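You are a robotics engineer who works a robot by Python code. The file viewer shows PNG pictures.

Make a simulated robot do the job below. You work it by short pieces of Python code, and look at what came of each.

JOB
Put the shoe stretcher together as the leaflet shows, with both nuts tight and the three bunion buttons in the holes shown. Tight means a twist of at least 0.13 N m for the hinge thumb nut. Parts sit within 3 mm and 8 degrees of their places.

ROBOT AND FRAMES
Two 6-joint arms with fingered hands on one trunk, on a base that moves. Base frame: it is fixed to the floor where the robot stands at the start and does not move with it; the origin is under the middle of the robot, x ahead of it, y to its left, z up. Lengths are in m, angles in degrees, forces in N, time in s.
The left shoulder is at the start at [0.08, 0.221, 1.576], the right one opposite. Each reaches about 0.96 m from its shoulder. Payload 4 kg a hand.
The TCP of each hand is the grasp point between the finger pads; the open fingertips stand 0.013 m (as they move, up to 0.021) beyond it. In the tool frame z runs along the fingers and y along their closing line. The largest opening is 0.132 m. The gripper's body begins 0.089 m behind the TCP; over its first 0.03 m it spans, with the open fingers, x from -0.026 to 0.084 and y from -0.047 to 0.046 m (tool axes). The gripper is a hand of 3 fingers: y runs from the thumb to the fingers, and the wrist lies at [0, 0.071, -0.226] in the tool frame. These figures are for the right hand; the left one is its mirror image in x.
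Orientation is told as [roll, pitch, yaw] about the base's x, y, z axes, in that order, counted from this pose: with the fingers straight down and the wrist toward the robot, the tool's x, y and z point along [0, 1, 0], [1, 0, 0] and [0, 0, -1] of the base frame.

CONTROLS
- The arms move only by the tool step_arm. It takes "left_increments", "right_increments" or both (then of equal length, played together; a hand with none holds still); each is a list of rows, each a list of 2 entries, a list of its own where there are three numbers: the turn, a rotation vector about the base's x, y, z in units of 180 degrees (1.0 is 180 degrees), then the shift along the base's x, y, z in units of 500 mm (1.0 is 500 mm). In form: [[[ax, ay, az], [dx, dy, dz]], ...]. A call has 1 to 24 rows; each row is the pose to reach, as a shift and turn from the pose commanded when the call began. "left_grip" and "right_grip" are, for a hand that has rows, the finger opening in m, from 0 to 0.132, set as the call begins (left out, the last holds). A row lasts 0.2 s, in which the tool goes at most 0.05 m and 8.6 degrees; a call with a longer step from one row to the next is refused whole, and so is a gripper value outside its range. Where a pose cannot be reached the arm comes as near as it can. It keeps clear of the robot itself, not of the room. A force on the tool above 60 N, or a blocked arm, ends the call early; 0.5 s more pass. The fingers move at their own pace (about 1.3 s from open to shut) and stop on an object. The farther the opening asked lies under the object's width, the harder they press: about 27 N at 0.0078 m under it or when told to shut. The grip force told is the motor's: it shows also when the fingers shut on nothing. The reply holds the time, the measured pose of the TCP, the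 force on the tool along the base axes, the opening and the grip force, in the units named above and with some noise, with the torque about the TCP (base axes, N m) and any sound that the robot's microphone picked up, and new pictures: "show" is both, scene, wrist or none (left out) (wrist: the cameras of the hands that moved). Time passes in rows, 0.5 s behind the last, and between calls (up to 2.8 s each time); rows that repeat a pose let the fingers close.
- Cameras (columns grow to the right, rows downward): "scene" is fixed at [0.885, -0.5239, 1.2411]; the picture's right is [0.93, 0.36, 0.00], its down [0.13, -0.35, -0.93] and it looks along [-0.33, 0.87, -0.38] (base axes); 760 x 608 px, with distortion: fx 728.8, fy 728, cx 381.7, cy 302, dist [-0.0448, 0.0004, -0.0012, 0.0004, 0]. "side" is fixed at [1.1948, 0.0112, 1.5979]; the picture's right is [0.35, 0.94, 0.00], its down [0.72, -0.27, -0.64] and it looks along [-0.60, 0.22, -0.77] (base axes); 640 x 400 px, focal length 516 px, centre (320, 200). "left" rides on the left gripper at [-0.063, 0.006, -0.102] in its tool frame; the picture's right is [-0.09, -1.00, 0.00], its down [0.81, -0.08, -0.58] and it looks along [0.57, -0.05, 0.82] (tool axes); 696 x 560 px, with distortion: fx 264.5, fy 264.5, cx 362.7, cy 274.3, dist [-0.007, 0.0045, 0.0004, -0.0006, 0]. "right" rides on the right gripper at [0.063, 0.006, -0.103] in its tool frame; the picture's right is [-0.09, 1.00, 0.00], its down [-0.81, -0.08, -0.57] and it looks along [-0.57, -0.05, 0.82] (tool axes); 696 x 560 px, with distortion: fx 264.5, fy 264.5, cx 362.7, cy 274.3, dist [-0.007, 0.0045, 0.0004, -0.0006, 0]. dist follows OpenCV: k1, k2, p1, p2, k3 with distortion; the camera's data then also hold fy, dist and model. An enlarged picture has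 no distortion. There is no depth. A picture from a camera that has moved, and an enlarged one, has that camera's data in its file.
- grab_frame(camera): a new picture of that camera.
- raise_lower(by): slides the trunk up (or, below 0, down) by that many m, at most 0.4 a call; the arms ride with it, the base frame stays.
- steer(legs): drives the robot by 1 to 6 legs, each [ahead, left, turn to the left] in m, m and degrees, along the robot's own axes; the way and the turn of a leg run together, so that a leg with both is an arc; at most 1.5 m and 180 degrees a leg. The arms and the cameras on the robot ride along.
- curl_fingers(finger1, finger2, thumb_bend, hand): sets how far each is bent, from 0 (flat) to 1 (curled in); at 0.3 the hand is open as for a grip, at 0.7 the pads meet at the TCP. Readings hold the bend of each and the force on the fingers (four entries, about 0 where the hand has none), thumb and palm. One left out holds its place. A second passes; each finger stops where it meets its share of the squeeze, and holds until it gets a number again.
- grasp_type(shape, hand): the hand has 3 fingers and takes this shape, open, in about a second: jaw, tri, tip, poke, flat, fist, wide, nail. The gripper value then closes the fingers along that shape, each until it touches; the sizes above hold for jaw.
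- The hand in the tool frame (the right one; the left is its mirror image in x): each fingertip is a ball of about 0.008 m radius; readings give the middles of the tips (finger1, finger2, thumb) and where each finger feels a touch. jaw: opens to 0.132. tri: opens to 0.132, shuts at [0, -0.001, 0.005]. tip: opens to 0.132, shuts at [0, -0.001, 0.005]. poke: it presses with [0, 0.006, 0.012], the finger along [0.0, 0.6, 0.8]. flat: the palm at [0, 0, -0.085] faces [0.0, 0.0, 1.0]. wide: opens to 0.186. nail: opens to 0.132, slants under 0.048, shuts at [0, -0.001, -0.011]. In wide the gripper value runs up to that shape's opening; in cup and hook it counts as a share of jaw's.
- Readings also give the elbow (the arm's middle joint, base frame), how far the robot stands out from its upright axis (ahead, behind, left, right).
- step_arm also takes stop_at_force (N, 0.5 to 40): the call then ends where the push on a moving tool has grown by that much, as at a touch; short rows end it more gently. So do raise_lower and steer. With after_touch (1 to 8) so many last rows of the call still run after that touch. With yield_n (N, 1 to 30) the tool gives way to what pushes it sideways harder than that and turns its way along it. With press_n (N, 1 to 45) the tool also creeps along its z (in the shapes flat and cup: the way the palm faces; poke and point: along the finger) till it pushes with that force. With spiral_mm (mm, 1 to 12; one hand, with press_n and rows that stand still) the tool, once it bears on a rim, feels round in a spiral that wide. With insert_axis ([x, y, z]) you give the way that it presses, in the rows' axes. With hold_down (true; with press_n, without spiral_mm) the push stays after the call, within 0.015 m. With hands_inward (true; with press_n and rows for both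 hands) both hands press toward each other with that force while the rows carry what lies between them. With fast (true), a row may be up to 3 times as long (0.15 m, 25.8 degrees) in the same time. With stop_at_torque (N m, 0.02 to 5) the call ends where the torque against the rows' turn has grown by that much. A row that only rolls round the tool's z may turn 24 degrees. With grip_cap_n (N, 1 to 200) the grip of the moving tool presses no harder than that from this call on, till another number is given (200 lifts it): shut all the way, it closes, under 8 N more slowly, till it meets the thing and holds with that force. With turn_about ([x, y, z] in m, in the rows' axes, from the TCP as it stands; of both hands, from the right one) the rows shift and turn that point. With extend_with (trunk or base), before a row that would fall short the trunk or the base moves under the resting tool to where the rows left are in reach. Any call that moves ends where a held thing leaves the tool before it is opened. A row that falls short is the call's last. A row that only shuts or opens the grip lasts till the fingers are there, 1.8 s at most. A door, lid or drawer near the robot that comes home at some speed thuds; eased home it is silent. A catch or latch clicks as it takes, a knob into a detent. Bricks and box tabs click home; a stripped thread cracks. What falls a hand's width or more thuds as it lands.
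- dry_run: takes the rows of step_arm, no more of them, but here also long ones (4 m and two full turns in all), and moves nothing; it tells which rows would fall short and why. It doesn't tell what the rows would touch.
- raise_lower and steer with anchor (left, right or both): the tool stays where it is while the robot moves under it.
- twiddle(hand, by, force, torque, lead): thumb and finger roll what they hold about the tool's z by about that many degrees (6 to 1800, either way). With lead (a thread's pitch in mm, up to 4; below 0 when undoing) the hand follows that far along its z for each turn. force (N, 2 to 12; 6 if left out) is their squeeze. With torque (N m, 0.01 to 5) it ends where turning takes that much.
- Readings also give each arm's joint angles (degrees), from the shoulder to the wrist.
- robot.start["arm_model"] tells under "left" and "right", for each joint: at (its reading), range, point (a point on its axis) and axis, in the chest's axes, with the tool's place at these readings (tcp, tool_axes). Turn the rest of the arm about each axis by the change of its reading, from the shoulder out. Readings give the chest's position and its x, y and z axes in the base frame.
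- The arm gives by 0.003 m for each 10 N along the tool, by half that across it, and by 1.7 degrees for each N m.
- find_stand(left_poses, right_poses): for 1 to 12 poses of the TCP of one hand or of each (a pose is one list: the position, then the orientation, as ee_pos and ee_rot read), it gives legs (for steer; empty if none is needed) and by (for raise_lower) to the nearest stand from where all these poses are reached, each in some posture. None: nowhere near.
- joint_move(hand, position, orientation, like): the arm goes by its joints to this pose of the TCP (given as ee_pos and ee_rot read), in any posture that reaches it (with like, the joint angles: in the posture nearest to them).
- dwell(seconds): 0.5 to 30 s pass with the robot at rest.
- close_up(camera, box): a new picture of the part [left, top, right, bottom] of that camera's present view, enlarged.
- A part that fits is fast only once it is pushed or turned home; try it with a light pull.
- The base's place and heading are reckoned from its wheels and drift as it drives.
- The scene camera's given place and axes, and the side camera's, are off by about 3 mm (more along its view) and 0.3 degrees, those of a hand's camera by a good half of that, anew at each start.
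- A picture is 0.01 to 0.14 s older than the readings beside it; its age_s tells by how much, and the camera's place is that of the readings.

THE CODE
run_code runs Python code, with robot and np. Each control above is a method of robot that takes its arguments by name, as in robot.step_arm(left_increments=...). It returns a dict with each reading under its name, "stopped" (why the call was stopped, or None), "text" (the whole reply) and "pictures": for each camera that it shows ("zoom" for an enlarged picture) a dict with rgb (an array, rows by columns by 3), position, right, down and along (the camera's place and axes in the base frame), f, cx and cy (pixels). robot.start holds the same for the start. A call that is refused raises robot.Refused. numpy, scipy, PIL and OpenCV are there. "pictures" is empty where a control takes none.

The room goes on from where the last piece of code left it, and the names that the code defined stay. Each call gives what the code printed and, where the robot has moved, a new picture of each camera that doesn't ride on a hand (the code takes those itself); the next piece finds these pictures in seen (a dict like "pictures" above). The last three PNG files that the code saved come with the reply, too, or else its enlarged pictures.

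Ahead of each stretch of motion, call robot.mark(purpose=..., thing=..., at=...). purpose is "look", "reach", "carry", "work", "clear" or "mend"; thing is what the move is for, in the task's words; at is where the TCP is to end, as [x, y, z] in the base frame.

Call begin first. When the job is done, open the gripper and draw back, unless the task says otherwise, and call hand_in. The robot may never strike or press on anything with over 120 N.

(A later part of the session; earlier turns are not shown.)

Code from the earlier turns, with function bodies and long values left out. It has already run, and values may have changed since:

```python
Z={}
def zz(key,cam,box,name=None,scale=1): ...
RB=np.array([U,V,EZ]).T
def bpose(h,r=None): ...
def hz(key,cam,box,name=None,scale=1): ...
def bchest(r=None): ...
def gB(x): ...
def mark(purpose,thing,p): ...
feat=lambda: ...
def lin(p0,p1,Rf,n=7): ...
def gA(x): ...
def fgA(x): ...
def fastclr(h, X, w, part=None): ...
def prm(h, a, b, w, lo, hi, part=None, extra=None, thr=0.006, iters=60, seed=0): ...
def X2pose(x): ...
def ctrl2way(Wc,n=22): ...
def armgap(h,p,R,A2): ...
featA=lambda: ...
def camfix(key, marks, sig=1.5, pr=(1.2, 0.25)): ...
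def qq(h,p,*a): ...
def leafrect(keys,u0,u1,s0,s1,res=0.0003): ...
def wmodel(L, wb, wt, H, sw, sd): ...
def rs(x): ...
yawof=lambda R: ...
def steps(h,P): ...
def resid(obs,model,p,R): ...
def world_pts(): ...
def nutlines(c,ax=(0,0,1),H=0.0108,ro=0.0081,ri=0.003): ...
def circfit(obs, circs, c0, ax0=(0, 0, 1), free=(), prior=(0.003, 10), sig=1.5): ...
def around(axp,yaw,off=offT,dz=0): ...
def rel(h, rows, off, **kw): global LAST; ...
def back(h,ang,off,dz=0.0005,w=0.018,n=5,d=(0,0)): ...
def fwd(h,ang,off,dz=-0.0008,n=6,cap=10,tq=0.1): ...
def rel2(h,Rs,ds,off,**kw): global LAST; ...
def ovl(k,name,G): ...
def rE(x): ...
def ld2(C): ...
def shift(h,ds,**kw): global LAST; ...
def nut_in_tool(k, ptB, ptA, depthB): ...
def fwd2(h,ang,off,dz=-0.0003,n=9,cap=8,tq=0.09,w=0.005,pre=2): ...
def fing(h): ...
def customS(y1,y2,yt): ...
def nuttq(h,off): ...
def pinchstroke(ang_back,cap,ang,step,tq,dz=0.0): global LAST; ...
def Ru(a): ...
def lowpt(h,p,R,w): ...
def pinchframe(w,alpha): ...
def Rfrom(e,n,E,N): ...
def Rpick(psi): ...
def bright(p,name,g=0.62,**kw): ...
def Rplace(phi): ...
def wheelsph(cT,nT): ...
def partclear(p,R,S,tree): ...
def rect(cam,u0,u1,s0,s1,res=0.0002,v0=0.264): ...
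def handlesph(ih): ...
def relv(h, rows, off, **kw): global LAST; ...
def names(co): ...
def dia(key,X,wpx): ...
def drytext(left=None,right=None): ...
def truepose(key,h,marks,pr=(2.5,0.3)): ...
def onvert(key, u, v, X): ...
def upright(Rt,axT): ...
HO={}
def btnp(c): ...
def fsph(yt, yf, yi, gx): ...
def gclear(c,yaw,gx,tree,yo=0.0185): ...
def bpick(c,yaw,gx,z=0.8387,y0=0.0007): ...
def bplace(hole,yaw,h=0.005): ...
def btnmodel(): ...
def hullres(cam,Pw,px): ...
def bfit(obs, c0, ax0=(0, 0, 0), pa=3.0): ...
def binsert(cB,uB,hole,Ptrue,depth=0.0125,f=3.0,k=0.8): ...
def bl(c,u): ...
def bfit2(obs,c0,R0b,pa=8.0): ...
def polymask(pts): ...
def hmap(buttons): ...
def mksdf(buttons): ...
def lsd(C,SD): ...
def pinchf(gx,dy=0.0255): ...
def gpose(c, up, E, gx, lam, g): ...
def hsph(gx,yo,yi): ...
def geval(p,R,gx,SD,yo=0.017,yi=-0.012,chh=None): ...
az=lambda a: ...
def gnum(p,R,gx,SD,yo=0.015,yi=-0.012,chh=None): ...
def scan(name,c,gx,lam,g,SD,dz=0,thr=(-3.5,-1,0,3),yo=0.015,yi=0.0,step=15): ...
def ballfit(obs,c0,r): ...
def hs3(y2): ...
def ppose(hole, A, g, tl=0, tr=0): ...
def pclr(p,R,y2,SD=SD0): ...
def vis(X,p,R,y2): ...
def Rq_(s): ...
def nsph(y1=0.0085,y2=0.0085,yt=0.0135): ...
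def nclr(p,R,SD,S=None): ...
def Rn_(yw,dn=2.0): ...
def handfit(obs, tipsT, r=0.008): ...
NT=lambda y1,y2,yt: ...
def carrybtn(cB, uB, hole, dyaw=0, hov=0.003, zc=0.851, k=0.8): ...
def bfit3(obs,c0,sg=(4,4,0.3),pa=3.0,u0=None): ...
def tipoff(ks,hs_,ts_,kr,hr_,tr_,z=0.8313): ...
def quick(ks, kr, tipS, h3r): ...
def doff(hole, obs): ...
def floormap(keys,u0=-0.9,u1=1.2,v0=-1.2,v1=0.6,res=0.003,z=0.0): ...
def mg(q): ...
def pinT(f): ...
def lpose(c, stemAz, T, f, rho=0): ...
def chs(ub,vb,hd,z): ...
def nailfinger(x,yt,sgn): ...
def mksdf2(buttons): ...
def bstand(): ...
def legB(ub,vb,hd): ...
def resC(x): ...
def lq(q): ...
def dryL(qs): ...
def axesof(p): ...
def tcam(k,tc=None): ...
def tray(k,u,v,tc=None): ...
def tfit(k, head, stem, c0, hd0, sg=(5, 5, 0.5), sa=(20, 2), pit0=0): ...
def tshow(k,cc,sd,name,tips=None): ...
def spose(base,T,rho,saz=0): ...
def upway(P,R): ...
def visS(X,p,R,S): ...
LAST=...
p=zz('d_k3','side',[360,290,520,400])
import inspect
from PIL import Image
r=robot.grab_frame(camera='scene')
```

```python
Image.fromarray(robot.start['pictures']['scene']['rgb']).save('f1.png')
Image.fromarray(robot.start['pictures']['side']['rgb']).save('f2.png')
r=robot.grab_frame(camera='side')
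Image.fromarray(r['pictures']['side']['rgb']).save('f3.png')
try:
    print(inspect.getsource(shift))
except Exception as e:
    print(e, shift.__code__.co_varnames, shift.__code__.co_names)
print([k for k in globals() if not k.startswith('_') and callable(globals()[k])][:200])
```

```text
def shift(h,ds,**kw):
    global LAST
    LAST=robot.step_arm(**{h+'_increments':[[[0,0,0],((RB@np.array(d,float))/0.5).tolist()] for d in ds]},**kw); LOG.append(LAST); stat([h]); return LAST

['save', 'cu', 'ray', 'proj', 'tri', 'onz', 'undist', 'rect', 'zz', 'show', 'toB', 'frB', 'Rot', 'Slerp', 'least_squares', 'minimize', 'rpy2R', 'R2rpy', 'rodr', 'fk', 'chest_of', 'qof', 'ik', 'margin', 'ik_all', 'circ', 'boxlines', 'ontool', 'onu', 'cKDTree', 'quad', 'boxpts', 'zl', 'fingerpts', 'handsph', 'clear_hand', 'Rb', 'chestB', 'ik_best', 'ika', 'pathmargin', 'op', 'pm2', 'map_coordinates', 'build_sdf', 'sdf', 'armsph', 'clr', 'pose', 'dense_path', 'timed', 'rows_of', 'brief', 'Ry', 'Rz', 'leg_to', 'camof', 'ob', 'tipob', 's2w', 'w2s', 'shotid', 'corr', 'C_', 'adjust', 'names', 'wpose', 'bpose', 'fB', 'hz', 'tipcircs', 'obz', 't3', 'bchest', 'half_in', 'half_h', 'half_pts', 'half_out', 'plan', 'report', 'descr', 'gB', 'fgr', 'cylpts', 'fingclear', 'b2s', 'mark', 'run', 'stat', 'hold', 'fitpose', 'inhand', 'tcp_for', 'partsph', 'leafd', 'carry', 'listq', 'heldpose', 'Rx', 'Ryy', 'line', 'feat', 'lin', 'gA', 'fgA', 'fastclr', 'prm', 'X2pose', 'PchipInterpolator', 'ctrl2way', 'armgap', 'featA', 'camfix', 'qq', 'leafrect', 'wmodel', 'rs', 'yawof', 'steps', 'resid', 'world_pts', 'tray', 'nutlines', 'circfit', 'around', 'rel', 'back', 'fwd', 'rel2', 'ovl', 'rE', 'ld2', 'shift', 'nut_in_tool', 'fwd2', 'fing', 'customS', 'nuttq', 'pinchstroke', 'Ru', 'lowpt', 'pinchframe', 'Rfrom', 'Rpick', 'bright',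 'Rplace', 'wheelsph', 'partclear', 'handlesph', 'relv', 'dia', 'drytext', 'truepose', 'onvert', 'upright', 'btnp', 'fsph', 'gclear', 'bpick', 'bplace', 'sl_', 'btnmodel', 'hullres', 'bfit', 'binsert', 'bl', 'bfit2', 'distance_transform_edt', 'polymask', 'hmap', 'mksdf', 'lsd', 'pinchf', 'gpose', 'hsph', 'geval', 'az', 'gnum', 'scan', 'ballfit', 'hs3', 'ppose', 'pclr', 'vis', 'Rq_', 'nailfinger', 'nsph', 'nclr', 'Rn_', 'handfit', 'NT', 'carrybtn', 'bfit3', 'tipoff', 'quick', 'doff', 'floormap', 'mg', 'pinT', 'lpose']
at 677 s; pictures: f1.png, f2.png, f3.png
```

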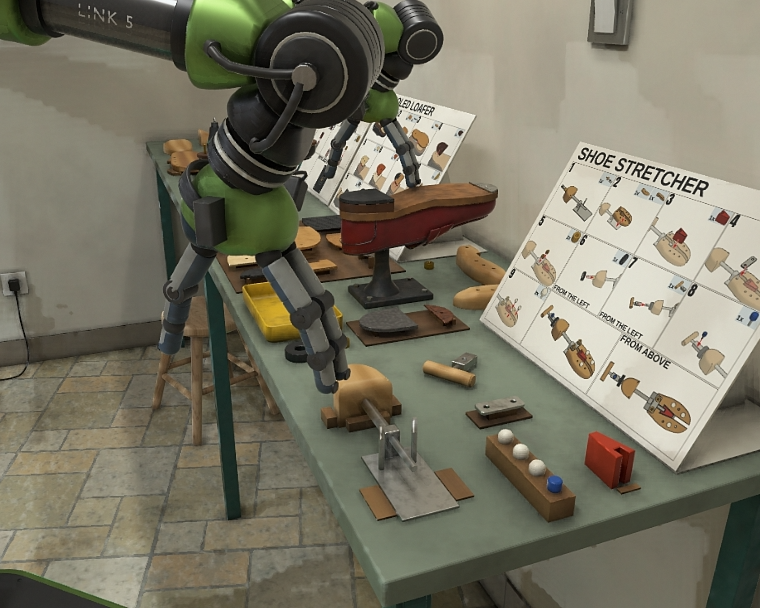

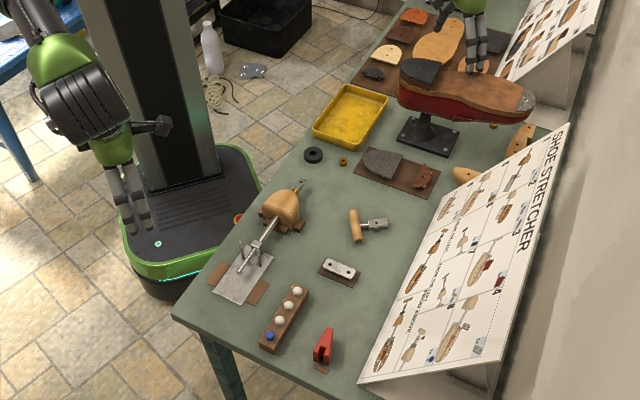

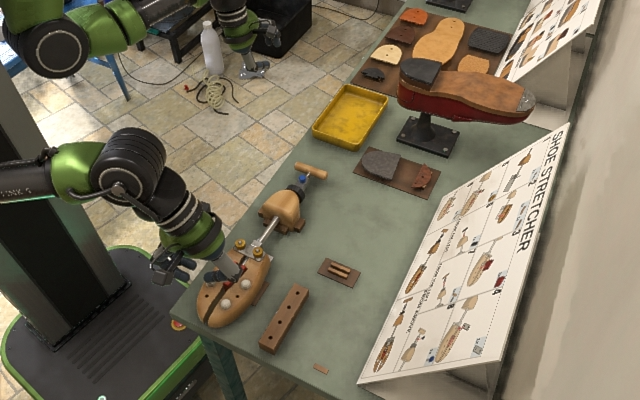

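```python
D=np.array([0.05,-0.11,0.07])
fr=[0.12,0.35,0.62,0.86,1.0]
ds=[D*np.array([f**1.3,f**1.3,f**0.8]) for f in fr]
rows=[[[0,0,0],((RB@d)/0.5).tolist()] for d in ds]
print(np.round(ds,3))
r=robot.dry_run(right_increments=rows)
print(r['text'])
```

```text
[[ 0.003 -0.007  0.013]
 [ 0.013 -0.028  0.03 ]
 [ 0.027 -0.059  0.048]
 [ 0.041 -0.09   0.062]
 [ 0.05  -0.11   0.07 ]]
every row is in reach
right fingertips at the last pose, as now bent (base frame): [[0.694, -0.136, 0.992], [0.675, -0.12, 0.992], [0.705, -0.101, 0.99]]
at 677 s; pictures: scene, side
```

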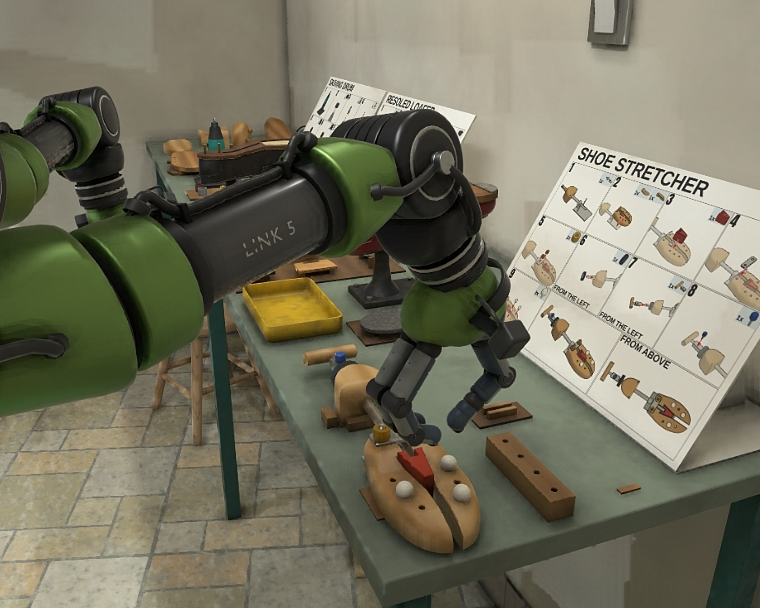

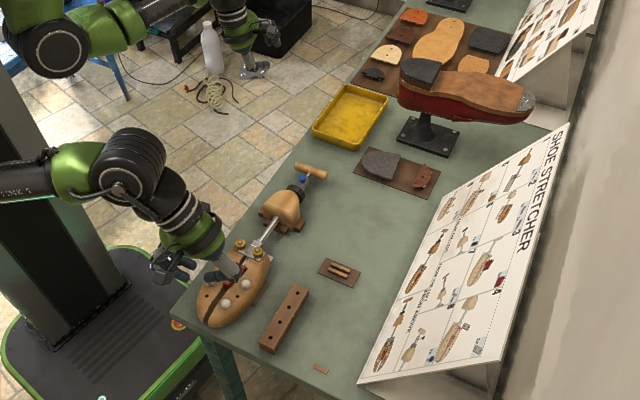

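```python
p0=bpose('right')[0]
mark('clear','shoe stretcher',p0+D)
shift('right',ds,right_grip=0.06)
print(LAST['stopped'])
r=robot.close_up(camera='scene', box=[280,330,560,570])
Image.fromarray(r['pictures']['zoom']['rgb']).save('f1.png')
r=robot.close_up(camera='side', box=[170,150,360,340])
Image.fromarray(r['pictures']['zoom']['rgb']).save('f2.png')
r=robot.close_up(camera='scene', box=[520,290,720,450])
Image.fromarray(r['pictures']['zoom']['rgb']).save('f3.png')
```

```text
t 678.4 stopped: None
  right [ 0.1652 -0.1183  0.9806] yaw -80.1 lean [-0.03   0.101] F [ 0.  -0.6  0.5] M [ 0.01 -0.01  0.02] w 0.06 g 0.0 q [ -40.   -8.  121.  -11.  -80. -162.]
None
at 678 s; pictures: scene, side, f1.png, f2.png, f3.png
```

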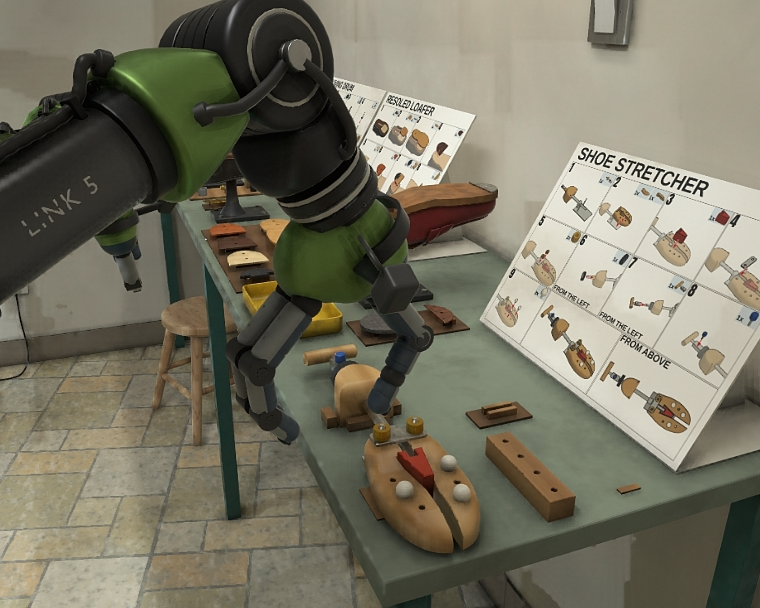

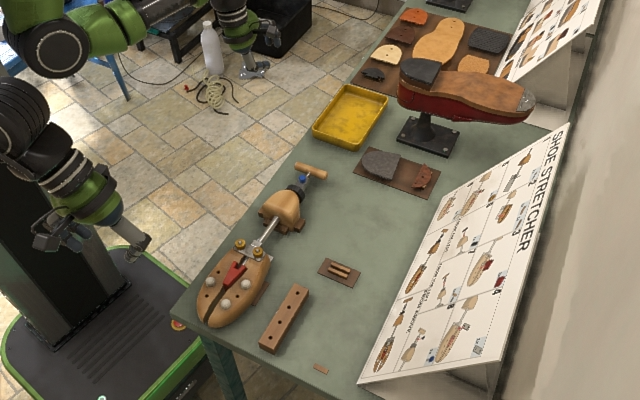

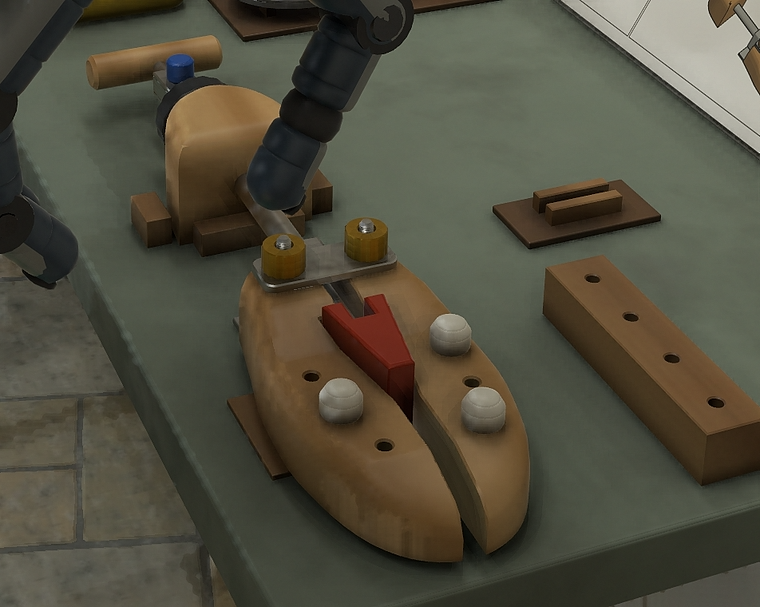

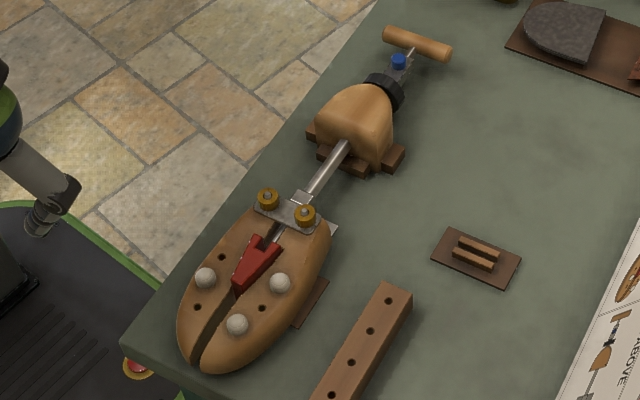

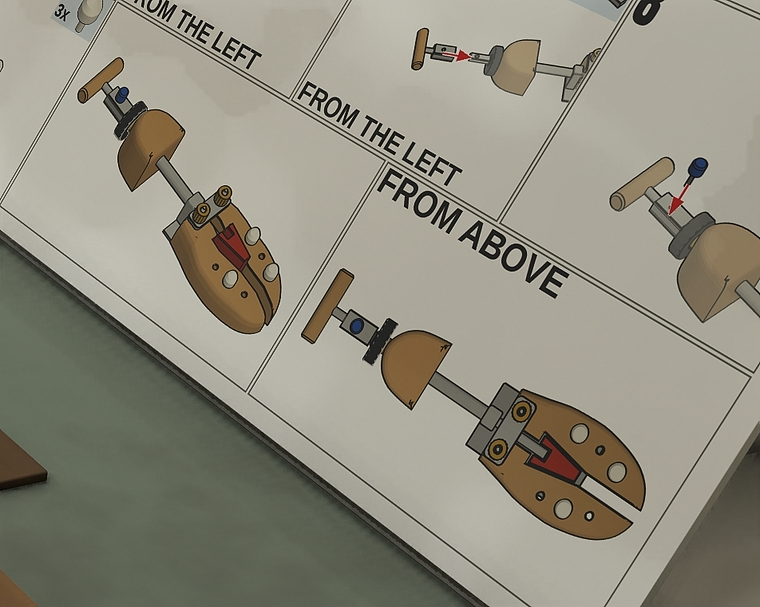

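Request:
hand_in()

```text
Handed in.
```

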